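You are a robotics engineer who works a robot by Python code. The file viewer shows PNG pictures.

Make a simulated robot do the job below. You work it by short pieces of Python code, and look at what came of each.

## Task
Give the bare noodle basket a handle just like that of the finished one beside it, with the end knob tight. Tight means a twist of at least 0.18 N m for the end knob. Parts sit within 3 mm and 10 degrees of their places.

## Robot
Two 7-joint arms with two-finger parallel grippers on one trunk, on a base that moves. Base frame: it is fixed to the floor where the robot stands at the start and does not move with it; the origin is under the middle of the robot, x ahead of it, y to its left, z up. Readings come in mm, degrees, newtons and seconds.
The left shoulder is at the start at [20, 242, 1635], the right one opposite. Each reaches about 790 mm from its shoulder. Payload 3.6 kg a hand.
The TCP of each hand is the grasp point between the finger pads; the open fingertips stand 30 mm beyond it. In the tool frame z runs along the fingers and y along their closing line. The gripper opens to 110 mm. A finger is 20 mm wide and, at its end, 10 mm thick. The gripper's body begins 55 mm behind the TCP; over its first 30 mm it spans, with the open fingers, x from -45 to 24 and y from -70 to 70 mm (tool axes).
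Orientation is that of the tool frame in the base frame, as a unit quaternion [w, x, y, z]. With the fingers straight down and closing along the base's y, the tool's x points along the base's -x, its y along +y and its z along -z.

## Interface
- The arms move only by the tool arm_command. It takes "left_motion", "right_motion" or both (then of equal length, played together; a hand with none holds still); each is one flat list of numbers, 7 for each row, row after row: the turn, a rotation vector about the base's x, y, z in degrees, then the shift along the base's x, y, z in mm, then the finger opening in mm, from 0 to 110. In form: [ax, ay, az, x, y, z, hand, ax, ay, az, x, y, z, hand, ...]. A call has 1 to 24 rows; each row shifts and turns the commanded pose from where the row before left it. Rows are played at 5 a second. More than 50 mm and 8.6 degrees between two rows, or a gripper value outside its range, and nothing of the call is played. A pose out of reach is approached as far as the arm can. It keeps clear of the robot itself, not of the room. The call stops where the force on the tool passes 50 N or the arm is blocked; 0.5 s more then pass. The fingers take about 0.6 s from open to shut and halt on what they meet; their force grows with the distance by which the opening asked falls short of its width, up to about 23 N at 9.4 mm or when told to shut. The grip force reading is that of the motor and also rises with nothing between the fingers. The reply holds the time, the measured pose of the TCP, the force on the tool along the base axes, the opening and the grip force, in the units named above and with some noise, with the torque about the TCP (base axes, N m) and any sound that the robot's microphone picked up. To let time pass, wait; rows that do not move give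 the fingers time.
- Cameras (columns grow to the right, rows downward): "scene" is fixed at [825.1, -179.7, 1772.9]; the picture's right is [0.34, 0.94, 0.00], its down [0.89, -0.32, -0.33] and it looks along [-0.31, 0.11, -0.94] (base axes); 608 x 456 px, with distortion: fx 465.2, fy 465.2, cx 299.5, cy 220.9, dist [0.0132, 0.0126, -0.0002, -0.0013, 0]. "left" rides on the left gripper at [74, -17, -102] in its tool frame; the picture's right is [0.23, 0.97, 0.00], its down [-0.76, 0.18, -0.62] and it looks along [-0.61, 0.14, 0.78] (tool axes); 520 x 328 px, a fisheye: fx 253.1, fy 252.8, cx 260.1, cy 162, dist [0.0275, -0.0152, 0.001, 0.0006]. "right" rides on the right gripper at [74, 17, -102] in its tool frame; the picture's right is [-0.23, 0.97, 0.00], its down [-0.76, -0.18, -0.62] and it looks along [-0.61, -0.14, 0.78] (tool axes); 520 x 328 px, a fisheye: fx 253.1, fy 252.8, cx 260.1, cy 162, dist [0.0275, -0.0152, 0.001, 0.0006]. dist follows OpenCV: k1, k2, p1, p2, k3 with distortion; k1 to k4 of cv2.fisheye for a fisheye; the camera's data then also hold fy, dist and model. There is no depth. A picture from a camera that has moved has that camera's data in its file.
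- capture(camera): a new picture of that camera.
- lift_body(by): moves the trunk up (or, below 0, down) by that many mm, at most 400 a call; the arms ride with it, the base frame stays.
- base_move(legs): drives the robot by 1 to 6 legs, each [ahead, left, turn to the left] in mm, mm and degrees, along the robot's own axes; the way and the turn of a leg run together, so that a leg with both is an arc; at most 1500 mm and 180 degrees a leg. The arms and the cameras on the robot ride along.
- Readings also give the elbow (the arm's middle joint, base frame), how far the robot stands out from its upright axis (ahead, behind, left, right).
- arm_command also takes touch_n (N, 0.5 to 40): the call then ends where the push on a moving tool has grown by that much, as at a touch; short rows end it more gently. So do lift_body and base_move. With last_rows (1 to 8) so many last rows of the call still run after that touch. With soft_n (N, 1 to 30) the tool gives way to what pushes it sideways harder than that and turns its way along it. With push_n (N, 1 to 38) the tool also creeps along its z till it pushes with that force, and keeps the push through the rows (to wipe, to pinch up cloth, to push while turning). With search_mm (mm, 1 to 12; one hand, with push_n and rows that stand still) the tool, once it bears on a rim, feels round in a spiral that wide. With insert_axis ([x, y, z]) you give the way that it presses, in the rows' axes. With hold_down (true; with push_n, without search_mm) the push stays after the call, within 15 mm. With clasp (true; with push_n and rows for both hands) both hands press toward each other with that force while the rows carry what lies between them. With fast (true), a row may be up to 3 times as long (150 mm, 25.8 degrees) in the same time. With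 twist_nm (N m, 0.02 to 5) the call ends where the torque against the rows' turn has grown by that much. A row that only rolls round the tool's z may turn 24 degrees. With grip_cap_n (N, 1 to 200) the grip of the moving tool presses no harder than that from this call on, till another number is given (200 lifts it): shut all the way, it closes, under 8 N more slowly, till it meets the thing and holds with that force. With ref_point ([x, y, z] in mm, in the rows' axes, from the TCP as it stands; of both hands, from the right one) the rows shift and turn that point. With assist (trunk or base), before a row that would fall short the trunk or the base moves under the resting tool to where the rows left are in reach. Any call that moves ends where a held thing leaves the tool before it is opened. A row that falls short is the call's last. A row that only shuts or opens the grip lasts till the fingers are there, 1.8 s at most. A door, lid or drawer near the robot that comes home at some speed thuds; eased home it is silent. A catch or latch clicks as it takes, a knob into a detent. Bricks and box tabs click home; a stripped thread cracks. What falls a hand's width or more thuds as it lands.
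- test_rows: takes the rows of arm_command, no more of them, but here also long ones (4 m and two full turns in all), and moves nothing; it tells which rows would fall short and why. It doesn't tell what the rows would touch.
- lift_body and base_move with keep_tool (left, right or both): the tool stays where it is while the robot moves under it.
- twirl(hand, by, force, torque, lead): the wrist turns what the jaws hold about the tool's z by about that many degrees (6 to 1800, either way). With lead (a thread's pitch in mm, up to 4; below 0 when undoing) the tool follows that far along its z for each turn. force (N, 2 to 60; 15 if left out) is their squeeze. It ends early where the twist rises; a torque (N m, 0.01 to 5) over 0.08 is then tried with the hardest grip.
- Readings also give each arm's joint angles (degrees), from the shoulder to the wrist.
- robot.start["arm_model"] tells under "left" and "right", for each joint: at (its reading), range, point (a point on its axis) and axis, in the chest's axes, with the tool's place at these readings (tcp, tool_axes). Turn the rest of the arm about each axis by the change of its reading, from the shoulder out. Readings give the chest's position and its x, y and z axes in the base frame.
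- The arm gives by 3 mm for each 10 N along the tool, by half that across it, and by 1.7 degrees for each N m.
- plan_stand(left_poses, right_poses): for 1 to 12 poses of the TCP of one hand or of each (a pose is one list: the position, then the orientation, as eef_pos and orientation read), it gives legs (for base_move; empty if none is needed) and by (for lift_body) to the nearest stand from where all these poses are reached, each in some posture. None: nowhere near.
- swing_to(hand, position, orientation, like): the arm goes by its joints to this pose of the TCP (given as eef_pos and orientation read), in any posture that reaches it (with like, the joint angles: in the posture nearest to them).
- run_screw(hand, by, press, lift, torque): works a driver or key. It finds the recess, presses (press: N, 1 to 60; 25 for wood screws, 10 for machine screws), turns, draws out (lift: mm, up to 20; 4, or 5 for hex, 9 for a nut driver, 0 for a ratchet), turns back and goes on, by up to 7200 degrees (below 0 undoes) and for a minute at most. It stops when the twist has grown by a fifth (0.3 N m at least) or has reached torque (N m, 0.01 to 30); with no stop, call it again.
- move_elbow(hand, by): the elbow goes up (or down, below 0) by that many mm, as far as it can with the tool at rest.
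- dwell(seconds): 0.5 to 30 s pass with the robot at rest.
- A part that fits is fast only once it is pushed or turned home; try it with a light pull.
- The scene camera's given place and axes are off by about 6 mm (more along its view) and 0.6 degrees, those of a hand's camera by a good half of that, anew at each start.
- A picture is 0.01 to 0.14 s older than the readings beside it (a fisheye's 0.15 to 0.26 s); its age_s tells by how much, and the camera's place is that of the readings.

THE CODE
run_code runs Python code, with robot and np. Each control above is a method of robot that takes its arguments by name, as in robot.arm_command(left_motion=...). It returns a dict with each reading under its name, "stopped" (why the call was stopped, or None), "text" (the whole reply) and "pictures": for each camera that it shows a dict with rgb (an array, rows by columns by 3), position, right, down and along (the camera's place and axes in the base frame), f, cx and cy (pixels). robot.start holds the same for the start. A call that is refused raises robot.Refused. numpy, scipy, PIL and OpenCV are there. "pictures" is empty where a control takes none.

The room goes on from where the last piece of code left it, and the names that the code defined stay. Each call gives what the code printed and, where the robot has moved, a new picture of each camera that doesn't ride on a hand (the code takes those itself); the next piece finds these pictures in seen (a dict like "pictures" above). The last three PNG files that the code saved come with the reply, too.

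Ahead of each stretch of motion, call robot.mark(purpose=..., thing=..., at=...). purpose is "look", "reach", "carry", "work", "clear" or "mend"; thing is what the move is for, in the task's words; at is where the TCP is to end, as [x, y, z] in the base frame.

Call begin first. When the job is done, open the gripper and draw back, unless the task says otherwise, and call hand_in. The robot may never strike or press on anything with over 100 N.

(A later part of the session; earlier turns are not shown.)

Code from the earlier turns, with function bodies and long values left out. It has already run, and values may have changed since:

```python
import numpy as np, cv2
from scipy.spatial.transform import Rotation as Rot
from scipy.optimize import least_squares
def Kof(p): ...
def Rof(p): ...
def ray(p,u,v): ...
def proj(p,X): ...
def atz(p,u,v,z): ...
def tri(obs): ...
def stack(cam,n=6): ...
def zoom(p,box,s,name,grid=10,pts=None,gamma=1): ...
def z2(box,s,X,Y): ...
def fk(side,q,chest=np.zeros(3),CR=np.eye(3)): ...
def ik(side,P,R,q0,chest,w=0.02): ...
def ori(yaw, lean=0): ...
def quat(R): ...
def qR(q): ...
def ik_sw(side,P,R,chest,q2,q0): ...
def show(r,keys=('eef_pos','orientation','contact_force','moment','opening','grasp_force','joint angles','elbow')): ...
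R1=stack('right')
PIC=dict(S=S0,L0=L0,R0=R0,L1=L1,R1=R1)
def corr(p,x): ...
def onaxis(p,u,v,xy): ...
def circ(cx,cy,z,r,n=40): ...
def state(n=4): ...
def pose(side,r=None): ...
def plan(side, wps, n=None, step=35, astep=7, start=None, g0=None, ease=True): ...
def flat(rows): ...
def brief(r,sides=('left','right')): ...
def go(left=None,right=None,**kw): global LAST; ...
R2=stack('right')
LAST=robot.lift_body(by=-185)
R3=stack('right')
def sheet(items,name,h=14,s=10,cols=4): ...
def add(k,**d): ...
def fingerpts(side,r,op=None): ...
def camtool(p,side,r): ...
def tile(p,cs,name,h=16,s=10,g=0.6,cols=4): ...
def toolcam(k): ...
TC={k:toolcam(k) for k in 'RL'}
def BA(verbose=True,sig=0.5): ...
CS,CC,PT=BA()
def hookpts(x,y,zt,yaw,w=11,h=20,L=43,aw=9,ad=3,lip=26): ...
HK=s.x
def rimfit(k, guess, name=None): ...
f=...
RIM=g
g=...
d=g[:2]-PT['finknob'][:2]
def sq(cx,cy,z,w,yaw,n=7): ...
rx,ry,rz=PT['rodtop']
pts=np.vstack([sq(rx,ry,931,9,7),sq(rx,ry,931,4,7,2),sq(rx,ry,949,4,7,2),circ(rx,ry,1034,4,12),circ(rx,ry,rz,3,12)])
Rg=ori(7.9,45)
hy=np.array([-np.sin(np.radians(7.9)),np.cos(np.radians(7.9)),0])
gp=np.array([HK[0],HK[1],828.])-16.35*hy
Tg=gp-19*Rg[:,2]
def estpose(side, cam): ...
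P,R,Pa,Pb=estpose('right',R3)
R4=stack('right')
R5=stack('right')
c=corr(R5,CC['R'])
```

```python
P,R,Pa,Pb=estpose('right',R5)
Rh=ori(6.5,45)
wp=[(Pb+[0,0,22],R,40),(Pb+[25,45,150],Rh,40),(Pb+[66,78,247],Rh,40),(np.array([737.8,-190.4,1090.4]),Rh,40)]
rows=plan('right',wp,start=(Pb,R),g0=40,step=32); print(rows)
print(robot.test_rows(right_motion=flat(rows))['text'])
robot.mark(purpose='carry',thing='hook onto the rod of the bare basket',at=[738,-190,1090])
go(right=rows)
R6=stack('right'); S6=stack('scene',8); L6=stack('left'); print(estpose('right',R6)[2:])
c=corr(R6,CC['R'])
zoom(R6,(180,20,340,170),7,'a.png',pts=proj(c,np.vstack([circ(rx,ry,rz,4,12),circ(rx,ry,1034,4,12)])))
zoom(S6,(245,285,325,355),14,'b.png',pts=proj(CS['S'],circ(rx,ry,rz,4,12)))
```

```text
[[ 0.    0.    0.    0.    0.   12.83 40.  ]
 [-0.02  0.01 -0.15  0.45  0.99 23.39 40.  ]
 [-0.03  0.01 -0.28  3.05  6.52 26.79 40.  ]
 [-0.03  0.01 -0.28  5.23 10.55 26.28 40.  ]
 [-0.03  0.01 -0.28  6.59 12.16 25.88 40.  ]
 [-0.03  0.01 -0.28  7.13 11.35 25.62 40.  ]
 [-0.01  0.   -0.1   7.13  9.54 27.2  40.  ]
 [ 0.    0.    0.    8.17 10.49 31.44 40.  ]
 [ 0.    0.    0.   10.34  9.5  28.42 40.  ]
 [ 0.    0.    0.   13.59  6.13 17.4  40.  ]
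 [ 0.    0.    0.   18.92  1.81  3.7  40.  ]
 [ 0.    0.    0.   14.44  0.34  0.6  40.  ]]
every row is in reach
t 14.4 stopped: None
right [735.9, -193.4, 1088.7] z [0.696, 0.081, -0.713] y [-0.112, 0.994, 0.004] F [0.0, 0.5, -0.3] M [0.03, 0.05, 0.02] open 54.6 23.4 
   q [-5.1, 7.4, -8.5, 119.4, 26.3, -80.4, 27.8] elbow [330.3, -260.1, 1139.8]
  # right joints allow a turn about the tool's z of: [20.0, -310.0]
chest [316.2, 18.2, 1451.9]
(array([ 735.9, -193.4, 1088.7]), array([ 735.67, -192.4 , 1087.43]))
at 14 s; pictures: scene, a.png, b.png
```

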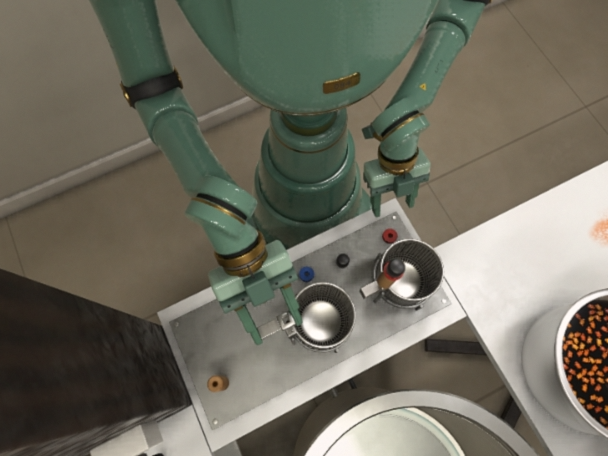

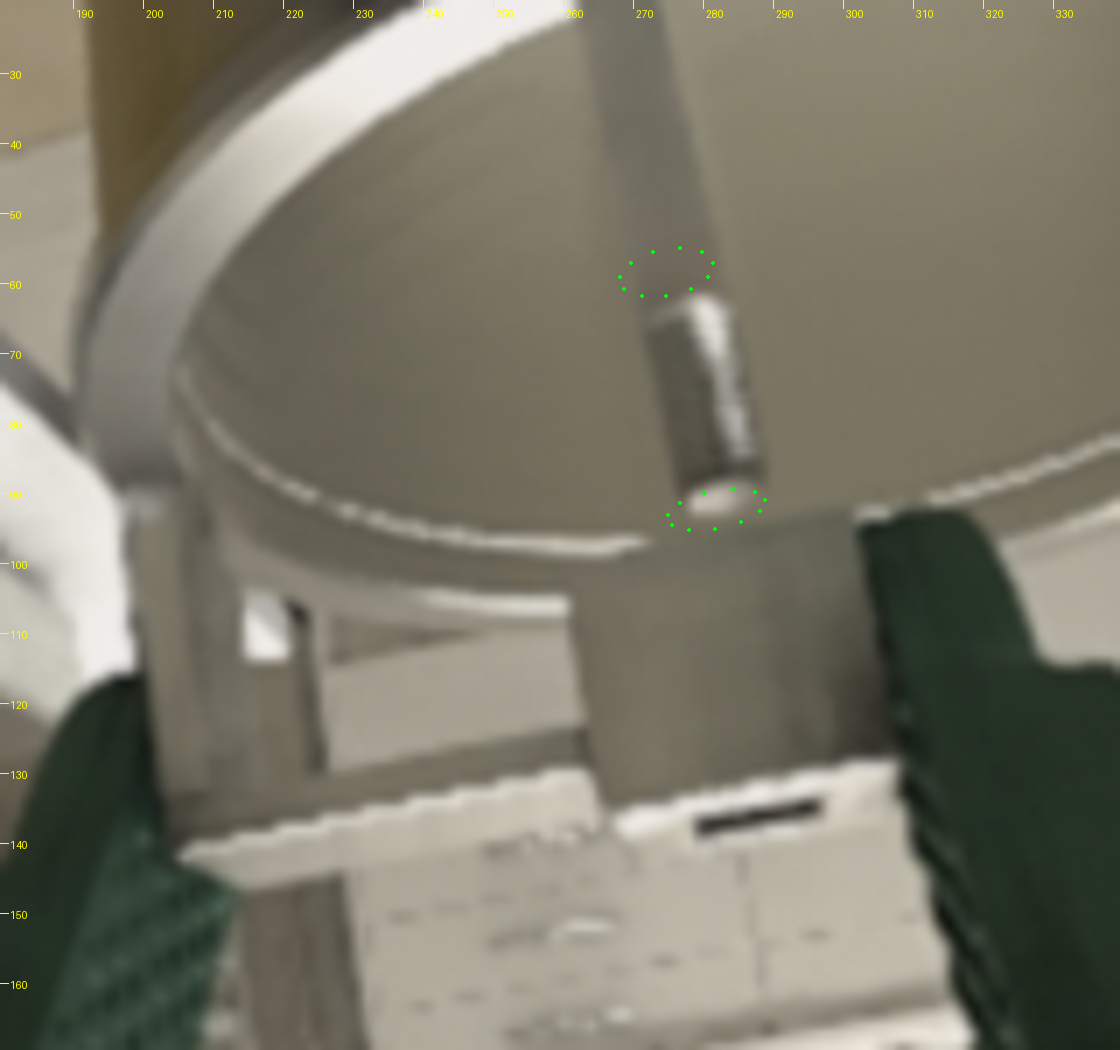

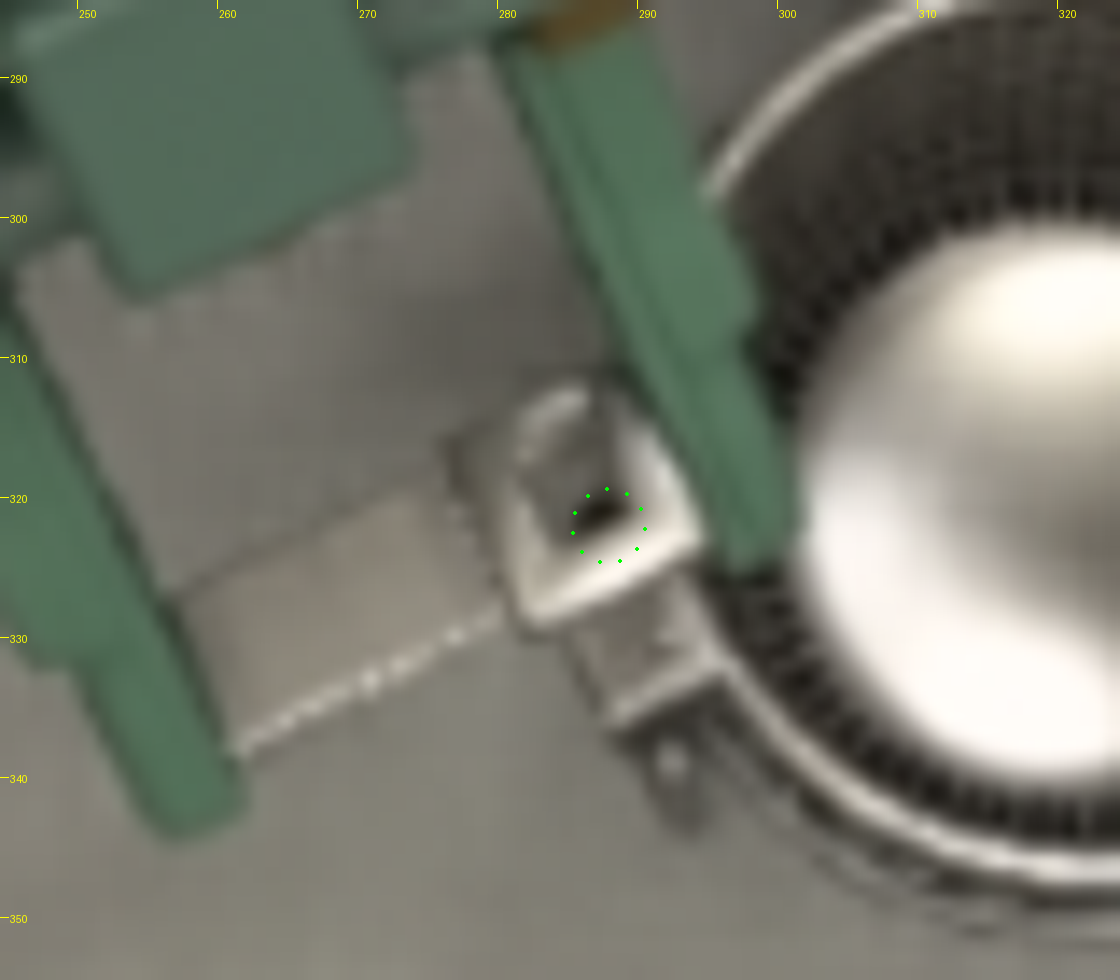

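```python
PIC.update(R6=R6); add('R6',rodtop=(282.3,90.6))
CS,CC,PT=BA(False); rx,ry,rz=PT['rodtop']; print(PT['rodtop'])
HO=[('R6',k,uv) for k,uv in dict(t1=(308.3,127.8),t2=(266.5,135.8),b1=(301.5,92),b2=(259.6,100.2),a1=(204,141.5),l1=(198.8,93.7)).items()]
HO+=[('S',k,uv) for k,uv in dict(t4=(294.7,322.8),t3=(282.2,329.3),t2=(276,316),a2=(261,338.7),a1=(256,327.7)).items()]
s=least_squares(lambda x:np.concatenate([proj(CS[c],hookpts(*x)[k])-uv for c,k,uv in HO]),[745,-175,1083,6.5,*HK[4:]],loss='soft_l1')
print(s.x,s.fun.round(1)); H6=s.x
print('rod - hook',PT['rodtop']-H6[:3])
zoom(S6,(270,305,305,335),30,'b.png',pts=np.vstack([proj(CS['S'],sq(H6[0],H6[1],H6[2],4.7,H6[3],3)),proj(CS['S'],np.array(list(hookpts(*H6).values())))]))
zoom(R6,(240,0,320,150),7,'a.png',pts=np.vstack([proj(CS['R6'],np.vstack([circ(rx,ry,z,4,12) for z in (rz,1040,1020,1000)])),proj(CS['R6'],sq(H6[0],H6[1],H6[2],4.7,H6[3],2))]),gamma=1.3)
```

```text
[ 747.16 -172.69 1056.03]
[ 745.41 -174.47 1082.94    6.32   10.65   19.08   43.87    8.42    4.1    31.91] [ 0.3  0.  -0.5 -0.  -0.6  0.1  0.2 -0.1 -0.3  0.  -0.3  0.   0.8  0.   0.3 -0.1  0.4  0.   0.5 -0.6  0.8 -0.1]
rod - hook [  1.75   1.78 -26.91]
at 14 s; pictures: b.png, a.png
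```

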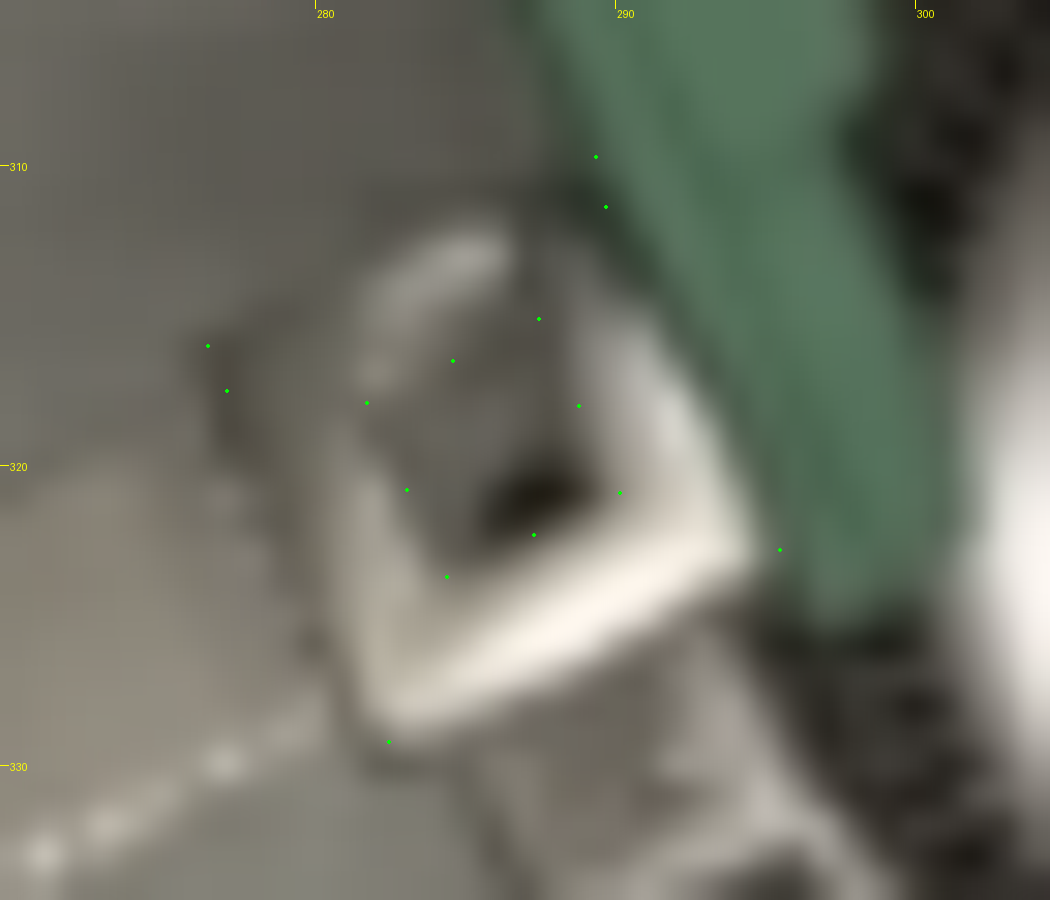

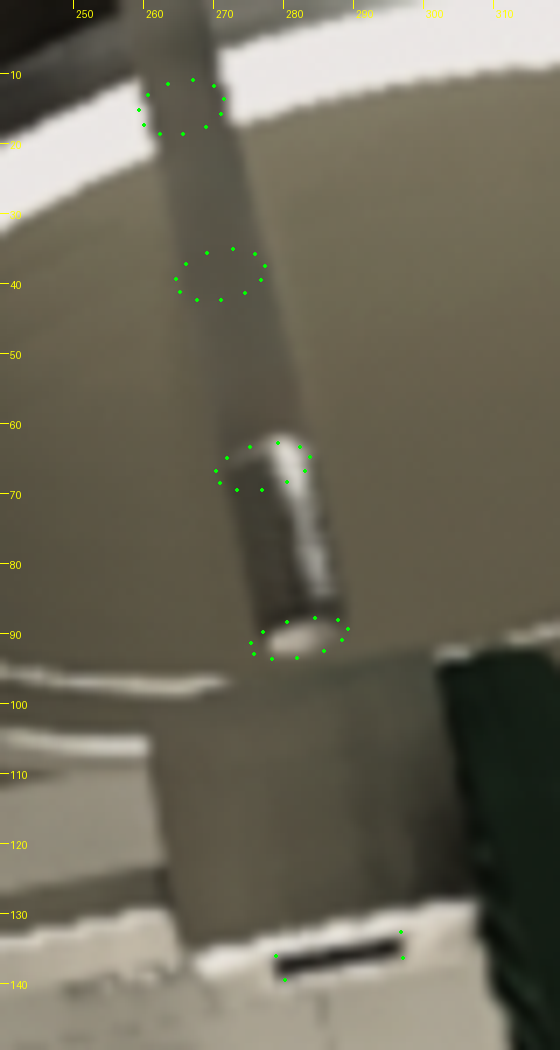

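```python
robot.mark(purpose='carry',thing='hook onto the rod of the bare basket',at=[738,-191,1060])
rows=[[0.05,-0.5,0,1.6,1.8,-2,40],[0,0,0,0,0,-3,40],[0,0,0,0,0,-4,40],[0,0,0,0,0,-4,40]]+[[0,0,0,0,0,-5,40]]*4
go(right=rows,touch_n=4)
R7=stack('right'); S7=stack('scene',8); print(estpose('right',R7)[2:])
c=corr(R7,CC['R'])
zoom(R7,(220,30,340,190),6,'a.png',pts=proj(c,np.vstack([circ(rx,ry,z,4,12) for z in (rz,1020,1000)])))
zoom(S7,(270,305,305,335),30,'b.png',pts=proj(CS['S'],circ(rx,ry,rz,4,12)))
```

```text
t 16.3 stopped: None
right [736.6, -188.7, 1055.8] z [0.703, 0.079, -0.707] y [-0.114, 0.993, -0.002] F [0.4, 0.2, 0.5] M [-0.03, -0.01, -0.03] open 54.6 23.0 
   q [-6.3, 8.0, -9.9, 114.2, 22.0, -71.6, 26.2] elbow [323.6, -262.6, 1141.1]
  # right joints allow a turn about the tool's z of: [30.0, -320.0]
chest [316.5, 18.2, 1451.9]
(array([ 736.6, -188.7, 1055.8]), array([ 737.11, -189.23, 1056.13]))
at 16 s; pictures: scene, a.png, b.png
```

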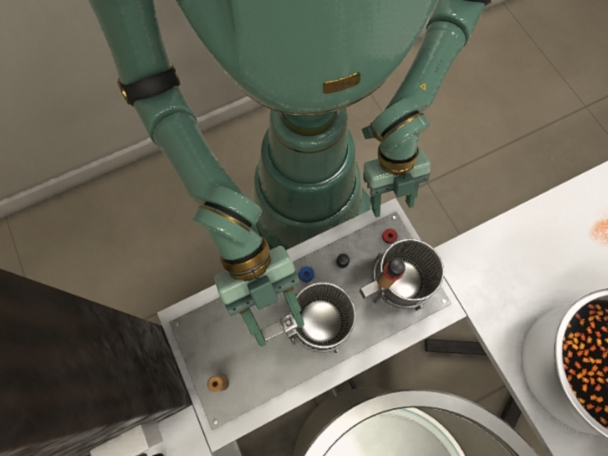

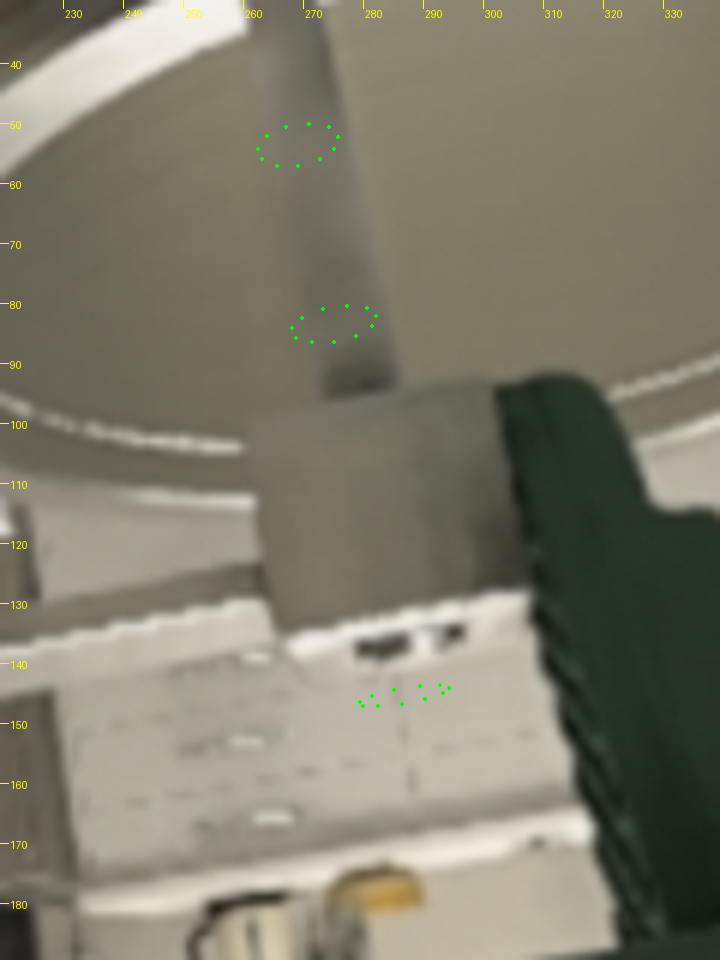

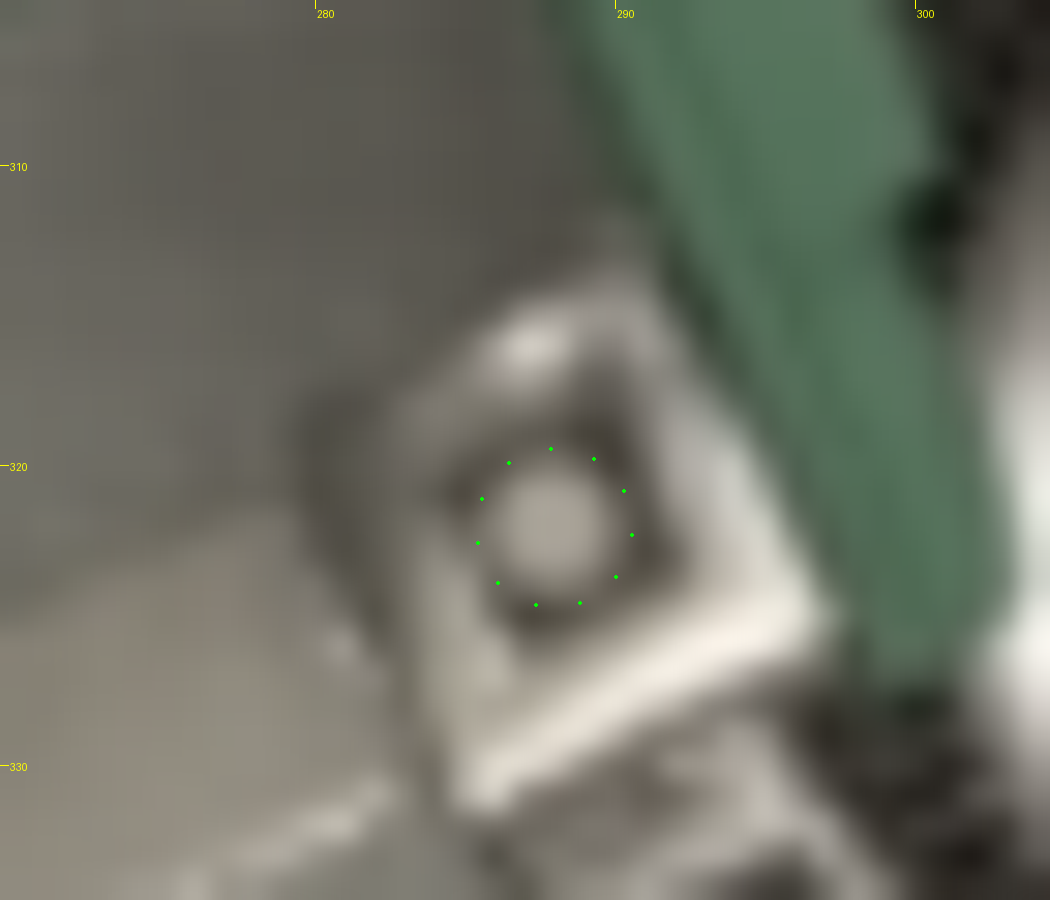

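```python
robot.mark(purpose='carry',thing='hook onto the rod of the bare basket',at=[737,-190,955])
rows=[[0,0,0,0.05,-0.1,-15,40]]*6+[[0,0,0,0,0,-3,40]]*3+[[0,0,0,0,0,-2,40]]*4
go(right=rows,touch_n=5)
R8=stack('right'); S8=stack('scene',8); L8=stack('left'); print(estpose('right',R8)[2:])
c=corr(R8,CC['R'])
zoom(R8,(170,30,370,190),6,'a.png',pts=proj(c,np.vstack([sq(rx,ry,930,8.5,6.5)])))
zoom(L8,(0,140,90,300),6,'b.png')
```

```text
t 22.0 stopped: stopped in row 13 (right hand): the force on the tool changed by as much as was asked; the commanded pose now lies on the row's line, as far along as the tool got
right [738.0, -189.9, 955.0] z [0.703, 0.08, -0.707] y [-0.113, 0.994, 0.001] F [0.6, 0.0, 0.8] M [0.06, -0.02, 0.04] open 54.6 23.2 
   q [-5.8, 8.8, -12.8, 93.5, 12.7, -47.1, 21.8] elbow [327.6, -262.8, 1144.7]
  # right joints allow a turn about the tool's z of: [30.0, -320.0]
  # stopped in row 13 (right hand): the force on the tool changed by as much as was asked; the commanded pose now lies on the row's line, as far along as the tool got
chest [316.2, 18.3, 1451.9]
(array([ 738. , -189.9,  955. ]), array([ 738.23, -190.72,  954.35]))
at 22 s; pictures: scene, a.png, b.png
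```

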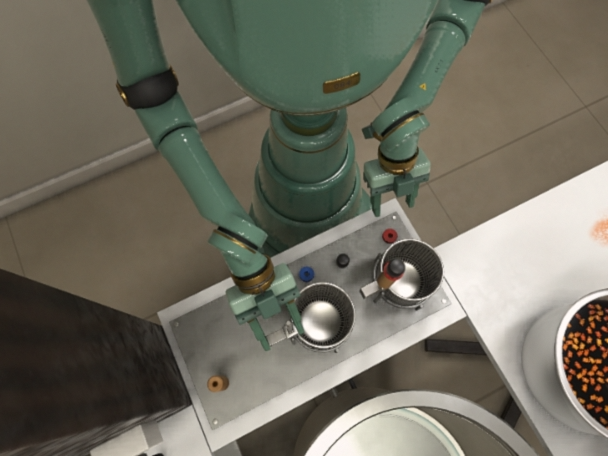

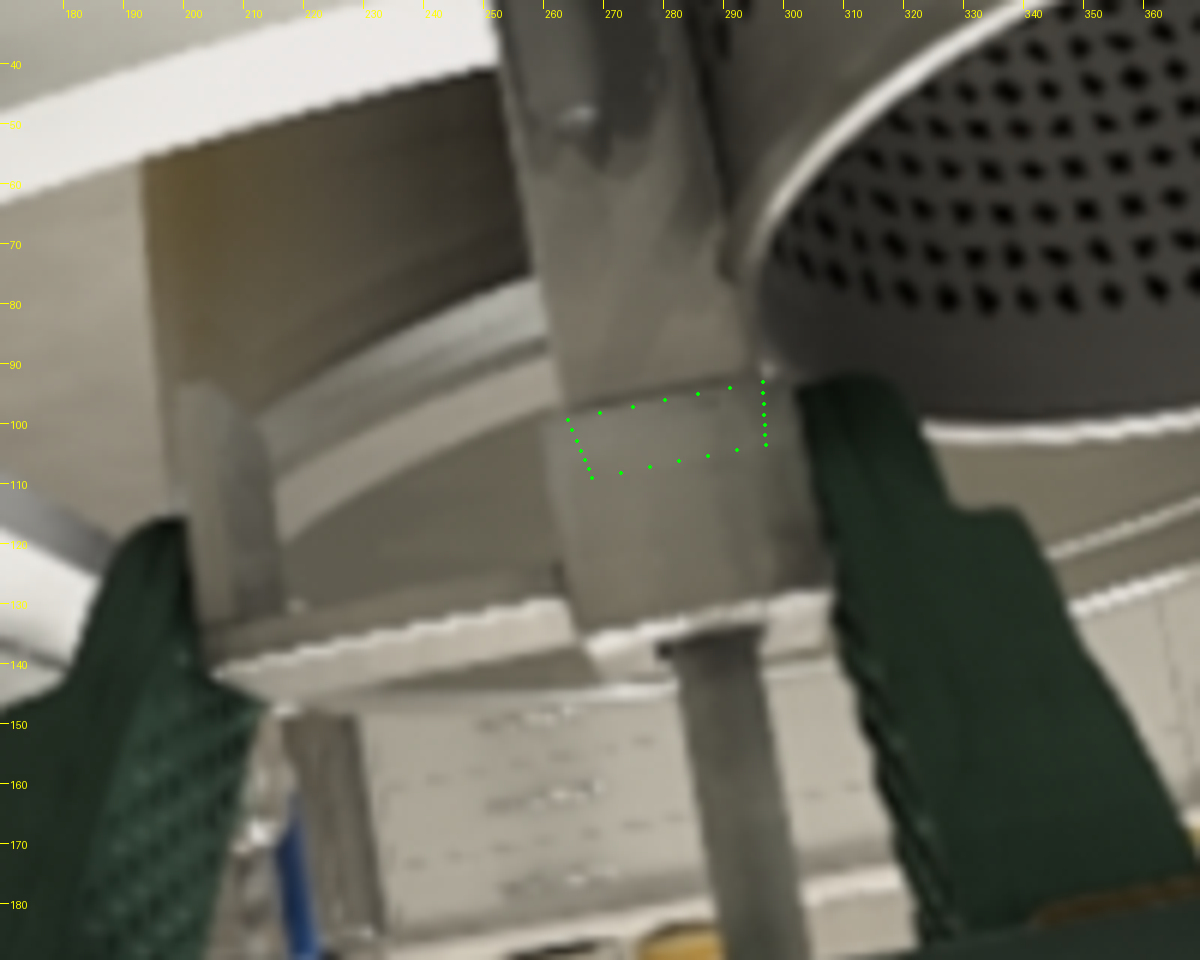

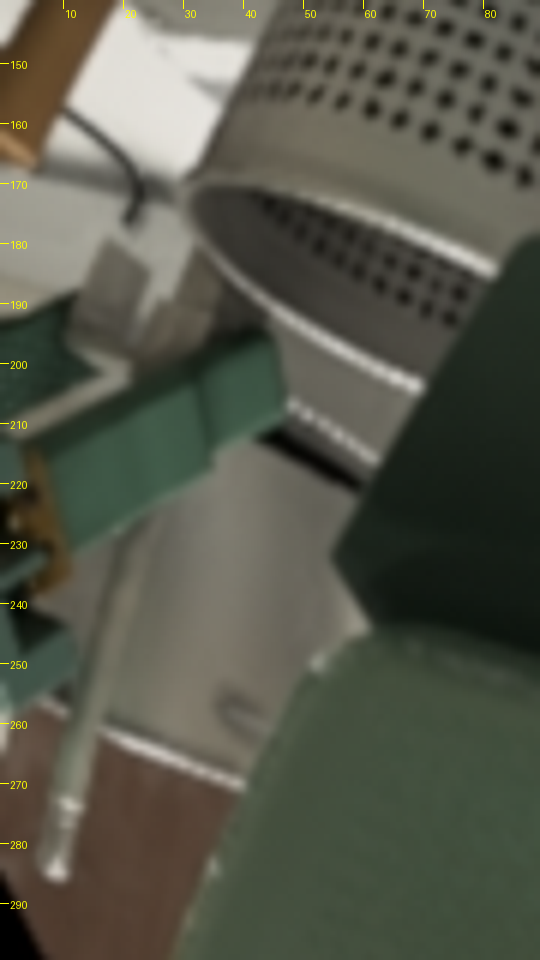

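```python
print('cab far edge',atz(CS['R3'],167,120,800),atz(CS['S'],190,404,800),atz(CS['S'],161,325,800))
def boxpts(x0,x1,y0,y1,z0,z1,d=6):
    g=[np.linspace(a,b,max(2,int(abs(b-a)/d)+1)) for a,b in ((x0,x1),(y0,y1),(z0,z1))]
    P=np.array(np.meshgrid(*g)).reshape(3,-1).T
    m=(P[:,0]==x0)|(P[:,0]==x1)|(P[:,1]==y0)|(P[:,1]==y1)|(P[:,2]==z0)|(P[:,2]==z1)
    return P[m]
def handpts(op,sg=1):
    return np.vstack([boxpts(-24,24,-70,70,-85,-55),boxpts(-30,30,-66,66,-115,-80),boxpts(-45,-24,-18,18,-90,-55),boxpts(-42,42,-42,42,-190,-115),
      boxpts(58,95,17*sg-17,17*sg+17,-125,-88),boxpts(-10,10,op/2,op/2+12,10,30,4),boxpts(-10,10,-op/2-12,-op/2,10,30,4),boxpts(-10,10,op/2,op/2+18,-55,10,4),boxpts(-10,10,-op/2-18,-op/2,-55,10,4)])
from scipy.spatial import cKDTree
def cyl(x,y,r,z0,z1,n=40): return np.vstack([circ(x,y,z,r,n) for z in np.linspace(z0,z1,max(2,int((z1-z0)/4)))])
Rz65=Rot.from_euler('z',6.5,degrees=True).as_matrix()
OB=dict(rod=cyl(rx,ry,4,930,1056,10),hook=np.vstack([boxpts(-9,9,-44,-40,918,946,3),boxpts(-9,9,-44,0,943,946,3),boxpts(-11,11,-11,11,930,950,3),boxpts(-20,20,-10,10,805,905,4)])@Rz65.T+[rx,ry,0],
        bare=cyl(739.8,-107.4,60,805,921,80),fin=np.vstack([cyl(717,82.3,60,805,921,80),cyl(723.9,15.4,16,930,1072),boxpts(-9,9,-44,0,918,946,3)@Rz65.T+[723.9,15.4,0]]))
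TR={k:cKDTree(v) for k,v in OB.items()}
ncab=np.array([-np.sin(np.radians(7.3)),np.cos(np.radians(7.3)),0])
def clear(P,R,op,sg=1):
    X=handpts(op,sg)@R.T+P
    o={k:round(t.query(X)[0].min(),0) for k,t in TR.items()}
    o['cab']=round(((X-[609,-423.5,0])@ncab).min(),0); o['table']=round(X[:,2].min()-805,0)
    return {k:float(v) for k,v in o.items()}
W=PT['wood']
for lam in (15,25,35):
    for psi in (-25,-35,-45,-60,-75):
        R=ori(psi,lam); P=np.array([W[0],W[1],870])-17*R[:,2]
        print(lam,psi,clear(P,R,52))
```

```text
cab far edge [ 801.02 -401.34  800.  ] [ 804.7  -403.71  800.  ] [ 637.23 -420.96  800.  ]
15 -25 {'rod': 71.0, 'hook': 37.0, 'bare': 91.0, 'fin': 223.0, 'cab': 5.0, 'table': 50.0}
15 -35 {'rod': 69.0, 'hook': 35.0, 'bare': 77.0, 'fin': 206.0, 'cab': 12.0, 'table': 50.0}
15 -45 {'rod': 48.0, 'hook': 16.0, 'bare': 64.0, 'fin': 192.0, 'cab': 21.0, 'table': 50.0}
15 -60 {'rod': 29.0, 'hook': 1.0, 'bare': 54.0, 'fin': 182.0, 'cab': 36.0, 'table': 50.0}
15 -75 {'rod': 33.0, 'hook': 3.0, 'bare': 58.0, 'fin': 183.0, 'cab': 40.0, 'table': 50.0}
25 -25 {'rod': 62.0, 'hook': 27.0, 'bare': 81.0, 'fin': 212.0, 'cab': 12.0, 'table': 49.0}
25 -35 {'rod': 56.0, 'hook': 24.0, 'bare': 69.0, 'fin': 195.0, 'cab': 21.0, 'table': 49.0}
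25 -45 {'rod': 42.0, 'hook': 16.0, 'bare': 51.0, 'fin': 177.0, 'cab': 31.0, 'table': 49.0}
25 -60 {'rod': 13.0, 'hook': 0.0, 'bare': 35.0, 'fin': 162.0, 'cab': 39.0, 'table': 49.0}
25 -75 {'rod': 15.0, 'hook': 1.0, 'bare': 38.0, 'fin': 163.0, 'cab': 47.0, 'table': 49.0}
35 -25 {'rod': 58.0, 'hook': 19.0, 'bare': 72.0, 'fin': 202.0, 'cab': 19.0, 'table': 49.0}
35 -35 {'rod': 45.0, 'hook': 10.0, 'bare': 64.0, 'fin': 189.0, 'cab': 28.0, 'table': 49.0}
35 -45 {'rod': 39.0, 'hook': 11.0, 'bare': 39.0, 'fin': 168.0, 'cab': 31.0, 'table': 49.0}
35 -60 {'rod': 3.0, 'hook': 1.0, 'bare': 15.0, 'fin': 150.0, 'cab': 38.0, 'table': 49.0}
35 -75 {'rod': 3.0, 'hook': 0.0, 'bare': 16.0, 'fin': 149.0, 'cab': 46.0, 'table': 49.0}
at 22 s; pictures: none, as the robot has not moved
```

```python
TR['wood']=cKDTree(cyl(W[0],W[1],14,805,888))
def sim(rows,start,sg=1,pr=True):
    P,R=start; P=P.copy()
    for r in rows:
        R=Rot.from_rotvec(np.radians(r[:3])).as_matrix()@R; P=P+r[3:6]
        if pr: print(P.round(0),round(r[6]),clear(P,R,r[6],sg))
    return P,R
P,R,Pa,Pb=estpose('right',R8)
Rw=ori(-35,25); Tw=np.array([W[0],W[1],870])-17*Rw[:,2]; print(Tw)
wp=[(P+[-30,-3.5,18],R,70),(np.array([672,-222,990]),ori(-5,40),66),(np.array([705,-285,980]),ori(-28,29),58),(Tw-62*Rw[:,2],Rw,52),(Tw-32*Rw[:,2],Rw,52)]
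rows=plan('right',wp,start=(P,R),g0=70,step=30)
rows=np.vstack([[0,0,0,0,0,0,70],rows])
sim(rows,(P,R)); print(robot.test_rows(right_motion=flat(rows))['text'])
q=np.array(LAST['right_joint angles']); ch=np.array(LAST['chest position'])
q,e=ik('right',Tw,Rw,q,ch); print(q,e,fk('right',q,ch)[2][[3,5]])
```

```text
[ 782.09 -328.9   885.41]
[ 738. -190.  955.] 70 {'rod': 14.0, 'hook': 7.0, 'bare': 14.0, 'fin': 109.0, 'wood': 96.0, 'cab': 145.0, 'table': 121.0}
[ 728. -191.  961.] 70 {'rod': 15.0, 'hook': 7.0, 'bare': 18.0, 'fin': 109.0, 'wood': 102.0, 'cab': 146.0, 'table': 128.0}
[ 709. -194.  972.] 70 {'rod': 18.0, 'hook': 10.0, 'bare': 24.0, 'fin': 113.0, 'wood': 112.0, 'cab': 146.0, 'table': 139.0}
[ 687. -204.  983.] 68 {'rod': 30.0, 'hook': 28.0, 'bare': 34.0, 'fin': 129.0, 'wood': 125.0, 'cab': 140.0, 'table': 149.0}
[ 672. -220.  990.] 66 {'rod': 41.0, 'hook': 41.0, 'bare': 48.0, 'fin': 150.0, 'wood': 131.0, 'cab': 128.0, 'table': 156.0}
[ 674. -235.  989.] 64 {'rod': 42.0, 'hook': 39.0, 'bare': 55.0, 'fin': 164.0, 'wood': 126.0, 'cab': 115.0, 'table': 154.0}
[ 681. -251.  988.] 62 {'rod': 49.0, 'hook': 35.0, 'bare': 63.0, 'fin': 174.0, 'wood': 118.0, 'cab': 101.0, 'table': 152.0}
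[ 690. -267.  985.] 61 {'rod': 45.0, 'hook': 30.0, 'bare': 74.0, 'fin': 179.0, 'wood': 108.0, 'cab': 87.0, 'table': 149.0}
[ 701. -281.  981.] 59 {'rod': 44.0, 'hook': 35.0, 'bare': 85.0, 'fin': 185.0, 'wood': 98.0, 'cab': 75.0, 'table': 145.0}
[ 716. -293.  975.] 57 {'rod': 46.0, 'hook': 38.0, 'bare': 93.0, 'fin': 192.0, 'wood': 83.0, 'cab': 63.0, 'table': 139.0}
[ 739. -304.  961.] 54 {'rod': 41.0, 'hook': 46.0, 'bare': 95.0, 'fin': 199.0, 'wood': 59.0, 'cab': 50.0, 'table': 125.0}
[ 759. -313.  944.] 52 {'rod': 41.0, 'hook': 40.0, 'bare': 90.0, 'fin': 194.0, 'wood': 36.0, 'cab': 40.0, 'table': 108.0}
[ 768. -319.  926.] 52 {'rod': 45.0, 'hook': 30.0, 'bare': 79.0, 'fin': 194.0, 'wood': 18.0, 'cab': 33.0, 'table': 90.0}
[ 771. -321.  914.] 52 {'rod': 47.0, 'hook': 27.0, 'bare': 74.0, 'fin': 194.0, 'wood': 12.0, 'cab': 30.0, 'table': 78.0}
every row is in reach
[ 15.69   4.59   4.54  58.82   5.67 -62.63  51.91] 0.011856419551819384 [[ 447.85 -250.64 1160.81]
 [ 716.33 -282.79 1057.6 ]]
at 22 s; pictures: scene
```

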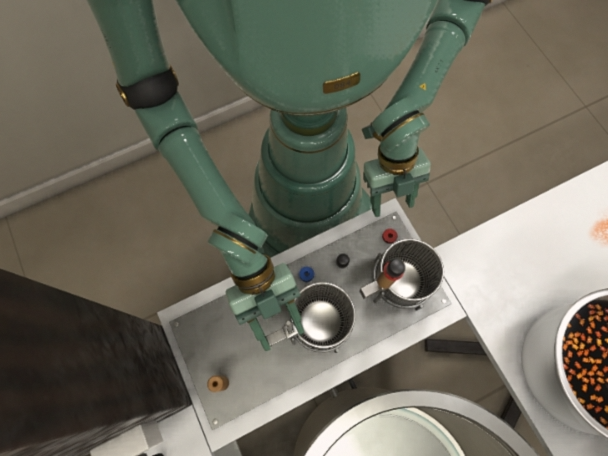

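```python
robot.mark(purpose='clear',thing='hook',at=[738,-190,955])
go(right=rows[:1])
robot.mark(purpose='reach',thing='wooden grip',at=[771,-321,914])
go(right=rows[1:])
R9=stack('right'); S9=stack('scene',8); print(estpose('right',R9)[2:])
c=corr(R9,CC['R'])
zoom(R9,(150,0,400,200),5,'a.png',pts=proj(c,np.vstack([circ(W[0],W[1],z,14,20) for z in (888,804.5)])))
zoom(S9,(190,280,330,410),8,'b.png')
```

```text
t 22.3 stopped: None
right [738.1, -190.0, 954.5] z [0.702, 0.078, -0.708] y [-0.11, 0.994, -0.0] F [0.5, -0.5, 0.0] M [0.01, 0.0, 0.0] open 69.5 0.0 
   q [-5.8, 8.9, -12.8, 93.4, 12.7, -47.1, 21.8] elbow [327.6, -262.8, 1144.7]
  # right joints allow a turn about the tool's z of: [30.0, -320.0]
chest [316.5, 18.2, 1451.9]
t 25.4 stopped: None
right [768.9, -323.1, 912.4] z [0.349, -0.249, -0.903] y [0.575, 0.818, -0.004] F [0.4, 1.0, 0.4] M [-0.01, -0.03, 0.01] open 52.9 0.1 
   q [12.4, 0.1, 9.3, 70.6, 4.9, -70.2, 49.1] elbow [424.5, -229.1, 1152.8]
  # right joints allow a turn about the tool's z of: [40.0, -280.0]
chest [316.5, 18.1, 1452.2]
(array([ 768.9, -323.1,  912.4]), array([ 769.17, -322.15,  913.22]))
at 25 s; pictures: scene, a.png, b.png
```

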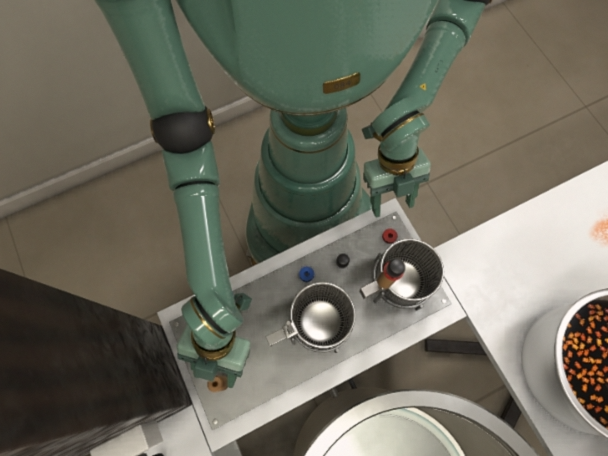

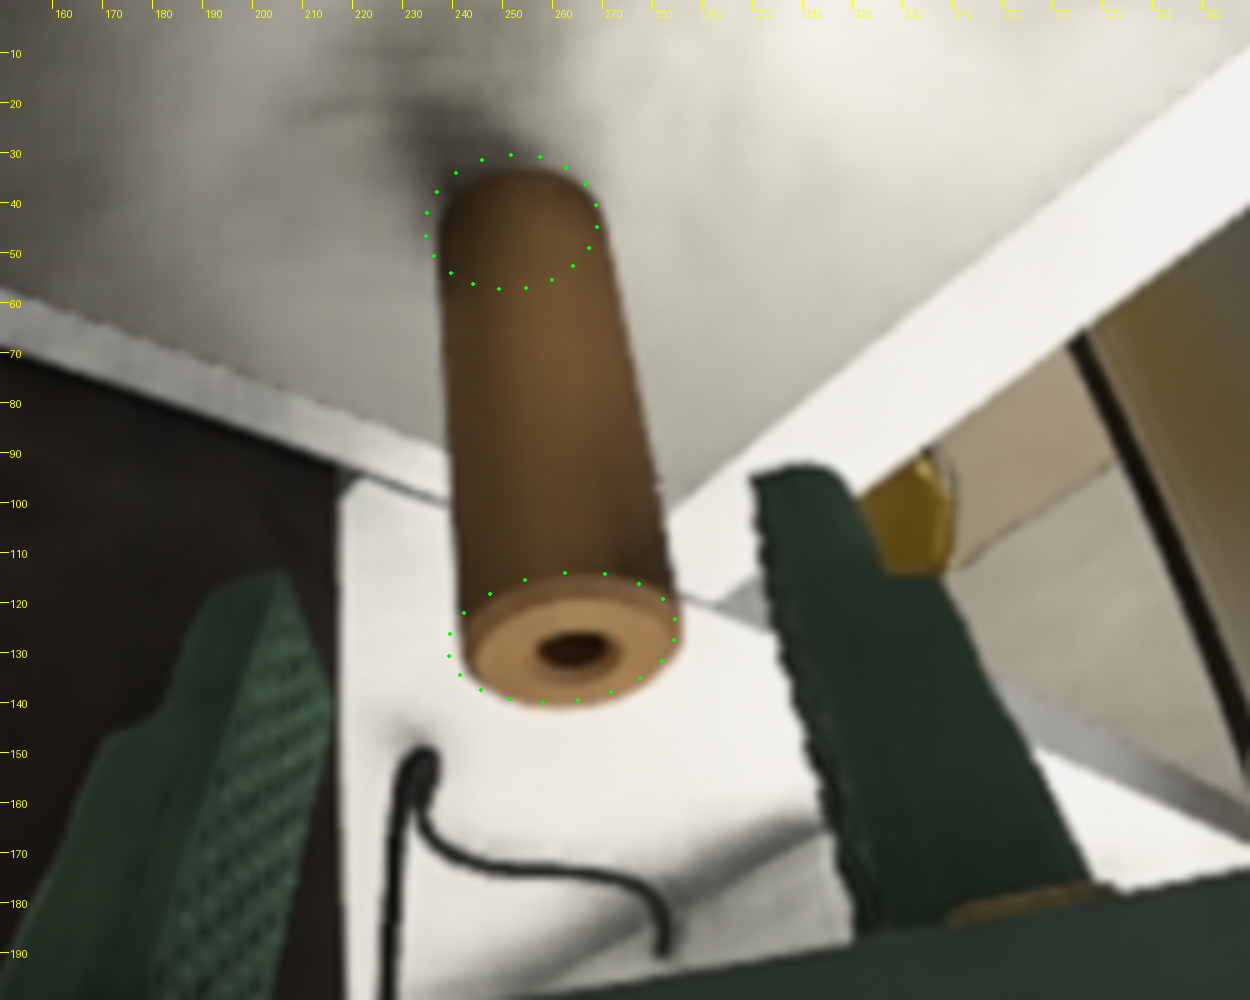

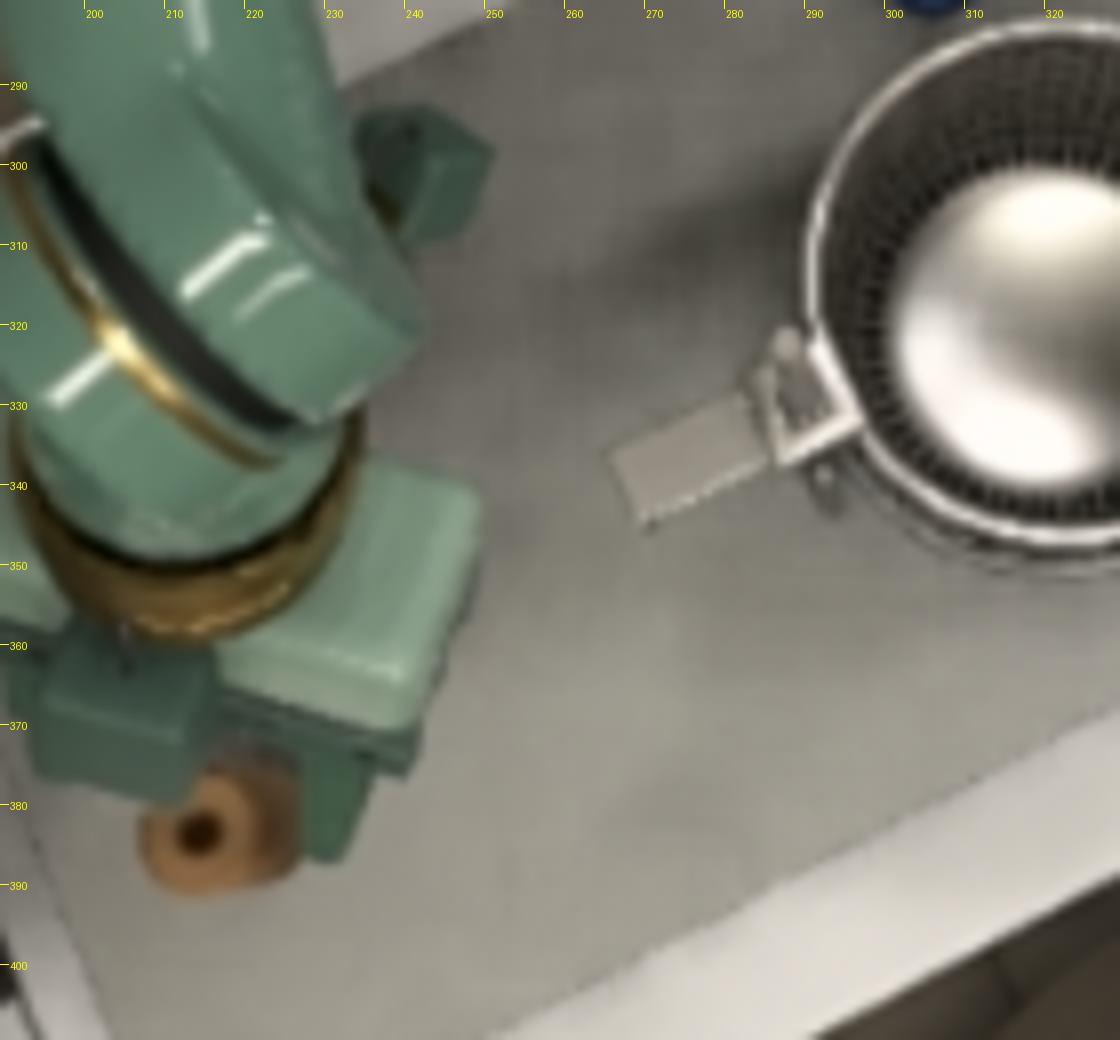

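```python
def camat(k,P,R):
    c=corr(TC[k],CC[k]); q=dict(c); q['position']=P+R@c['position']; q['right'],q['down'],q['along']=(R@Rof(c)).T; return q
P,R,Pa,Pb=estpose('right',R9)
c=camat('R',P,R); Wv=atz(c,264.3,129.5,888); print(Wv,atz(c,264.3,129.5,889),W)
Tw=np.array([Wv[0]*.7+W[0]*.3,Wv[1]*.7+W[1]*.3,870])-17*Rw[:,2]; Tw+=Rw[:,1]*((Wv-Tw)@Rw[:,1]); print(Tw,Tw-P)
rows=plan('right',[(Tw,Rw,42)],start=(P,R),n=3)
robot.mark(purpose='reach',thing='wooden grip',at=Tw.round().tolist())
go(right=np.vstack([rows,[0,0,0,0,0,0,42],[0,0,0,0,0,0,14]]))
R10=stack('right'); S10=stack('scene',8); print(estpose('right',R10)[2:])
c=corr(R10,CC['R'])
zoom(R10,(150,0,400,200),5,'a.png',pts=proj(c,np.vstack([circ(W[0],W[1],z,14,20) for z in (888,804.5)])))
```

```text
[ 789.71 -333.46  888.  ] [ 788.59 -332.46  889.  ] [ 787.98 -333.02  887.93]
[ 783.41 -329.05  885.41] [ 14.38  -6.43 -27.4 ]
t 26.8 stopped: None
right [783.9, -328.8, 885.3] z [0.342, -0.24, -0.909] y [0.576, 0.818, 0.001] F [0.4, -1.1, 0.7] M [-0.01, -0.01, 0.0] open 26.5 22.8 
   q [17.9, 2.5, 7.9, 57.0, 3.1, -61.7, 49.1] elbow [453.0, -241.0, 1164.4]
  # right joints allow a turn about the tool's z of: [90.0, -280.0]
chest [316.5, 18.2, 1452.2]
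(array([ 783.9, -328.8,  885.3]), array([ 785.21, -328.13,  884.27]))
at 27 s; pictures: scene, a.png
```

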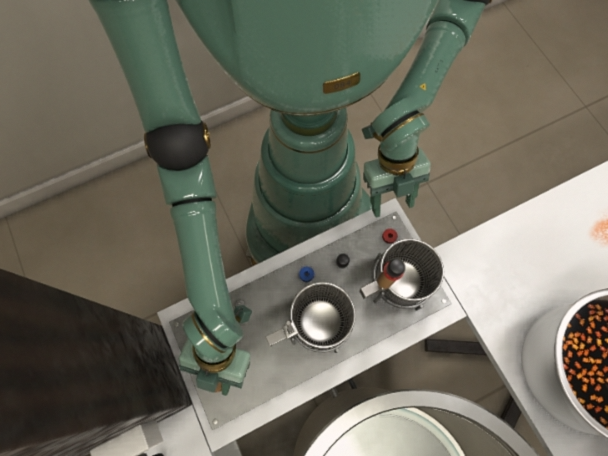

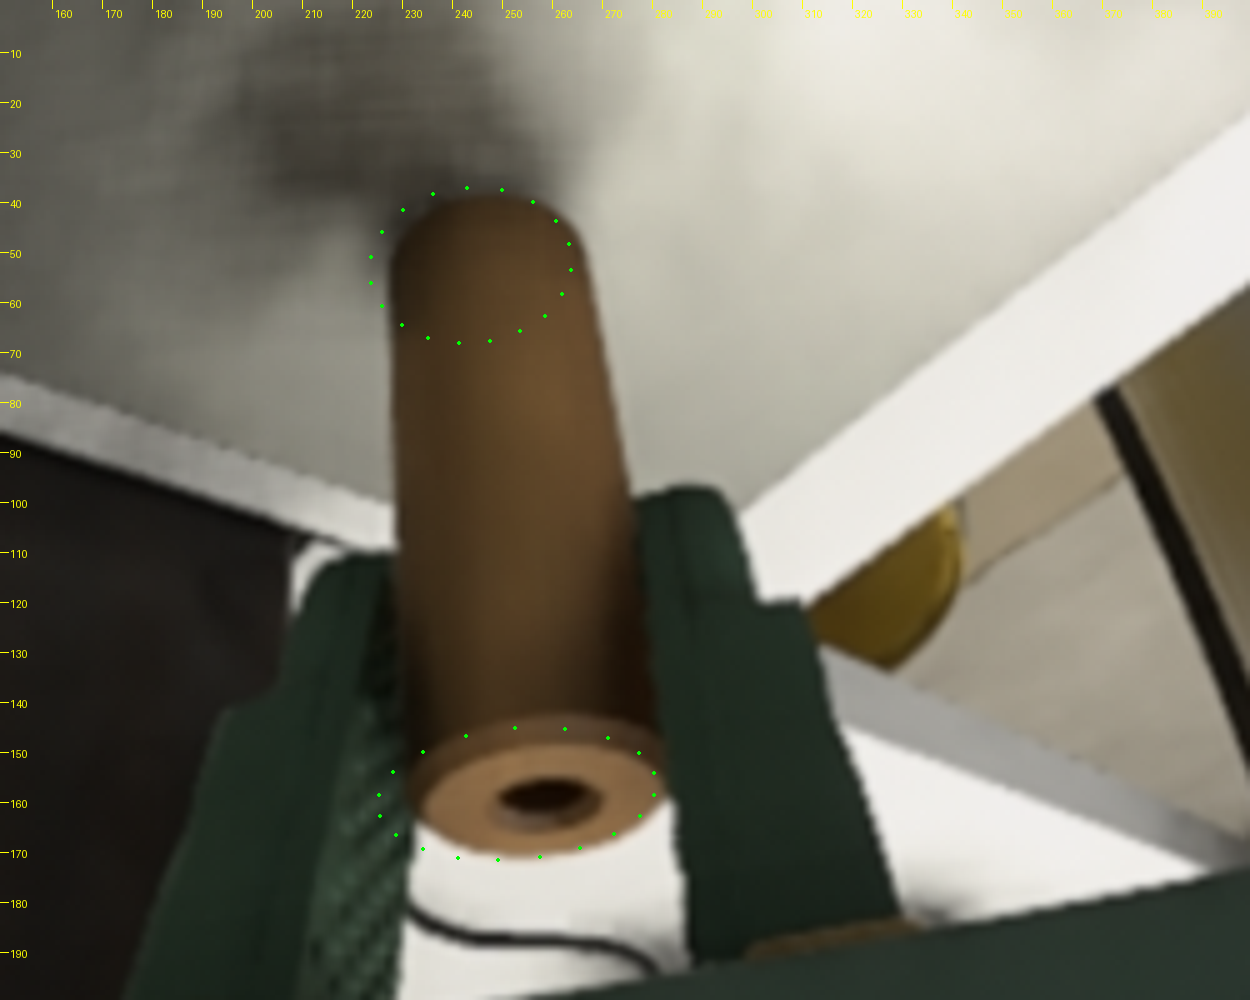

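```python
del TR['wood']
P,R,Pa,Pb=estpose('right',R10)
c=camat('R',P,R)
# top centre lies in the fingers' middle plane
o,d=ray(c,259.2,159.9); t=((P-o)@R[:,1])/(d@R[:,1]); print('mid-plane',o+t*d,'at z888',atz(c,259.2,159.9,888))
Wv=atz(c,259.2,159.9,888); Wv-=R[:,1]*((Wv-P)@R[:,1])*0.5
Wtool=R.T@(Wv-P); print(Wv,Wtool)
D=np.array([rx-Wv[0],ry-Wv[1],262]); print(D)
wp=[(P+[-3,4,35],R,14),(P+[-18,45,170],R,14),(P+[-33,110,257],R,14),(P+D,R,14)]
rows=plan('right',wp,start=(P,R),g0=14,step=33)
sim(rows,(P,R)); print(robot.test_rows(right_motion=flat(rows))['text'])
```

```text
mid-plane [ 792.4  -334.    886.94] at z888 [ 790.94 -332.58  888.  ]
[ 790.85 -332.71  888.  ] [-8.24  0.16  0.26]
[-43.69 160.02 262.  ]
[ 783. -327.  898.] 14 {'rod': 55.0, 'hook': 28.0, 'bare': 69.0, 'fin': 194.0, 'cab': 23.0, 'table': 61.0}
[ 781. -324.  922.] 14 {'rod': 51.0, 'hook': 39.0, 'bare': 76.0, 'fin': 196.0, 'cab': 26.0, 'table': 86.0}
[ 779. -319.  951.] 14 {'rod': 45.0, 'hook': 53.0, 'bare': 92.0, 'fin': 197.0, 'cab': 32.0, 'table': 114.0}
[ 776. -311.  979.] 14 {'rod': 40.0, 'hook': 77.0, 'bare': 113.0, 'fin': 199.0, 'cab': 39.0, 'table': 143.0}
[ 772. -302. 1008.] 14 {'rod': 41.0, 'hook': 83.0, 'bare': 135.0, 'fin': 199.0, 'cab': 49.0, 'table': 171.0}
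[ 769. -292. 1035.] 14 {'rod': 45.0, 'hook': 88.0, 'bare': 143.0, 'fin': 193.0, 'cab': 59.0, 'table': 198.0}
[ 766. -281. 1061.] 14 {'rod': 53.0, 'hook': 100.0, 'bare': 151.0, 'fin': 187.0, 'cab': 71.0, 'table': 224.0}
[ 762. -267. 1089.] 14 {'rod': 74.0, 'hook': 119.0, 'bare': 164.0, 'fin': 182.0, 'cab': 85.0, 'table': 253.0}
[ 758. -250. 1117.] 14 {'rod': 71.0, 'hook': 141.0, 'bare': 180.0, 'fin': 178.0, 'cab': 103.0, 'table': 280.0}
[ 754. -230. 1137.] 14 {'rod': 67.0, 'hook': 159.0, 'bare': 192.0, 'fin': 174.0, 'cab': 123.0, 'table': 300.0}
[ 749. -207. 1144.] 14 {'rod': 61.0, 'hook': 163.0, 'bare': 194.0, 'fin': 164.0, 'cab': 146.0, 'table': 307.0}
[ 744. -183. 1146.] 14 {'rod': 59.0, 'hook': 165.0, 'bare': 194.0, 'fin': 152.0, 'cab': 171.0, 'table': 310.0}
[ 741. -168. 1147.] 14 {'rod': 59.0, 'hook': 165.0, 'bare': 194.0, 'fin': 144.0, 'cab': 186.0, 'table': 310.0}
every row is in reach
at 27 s; pictures: scene
```

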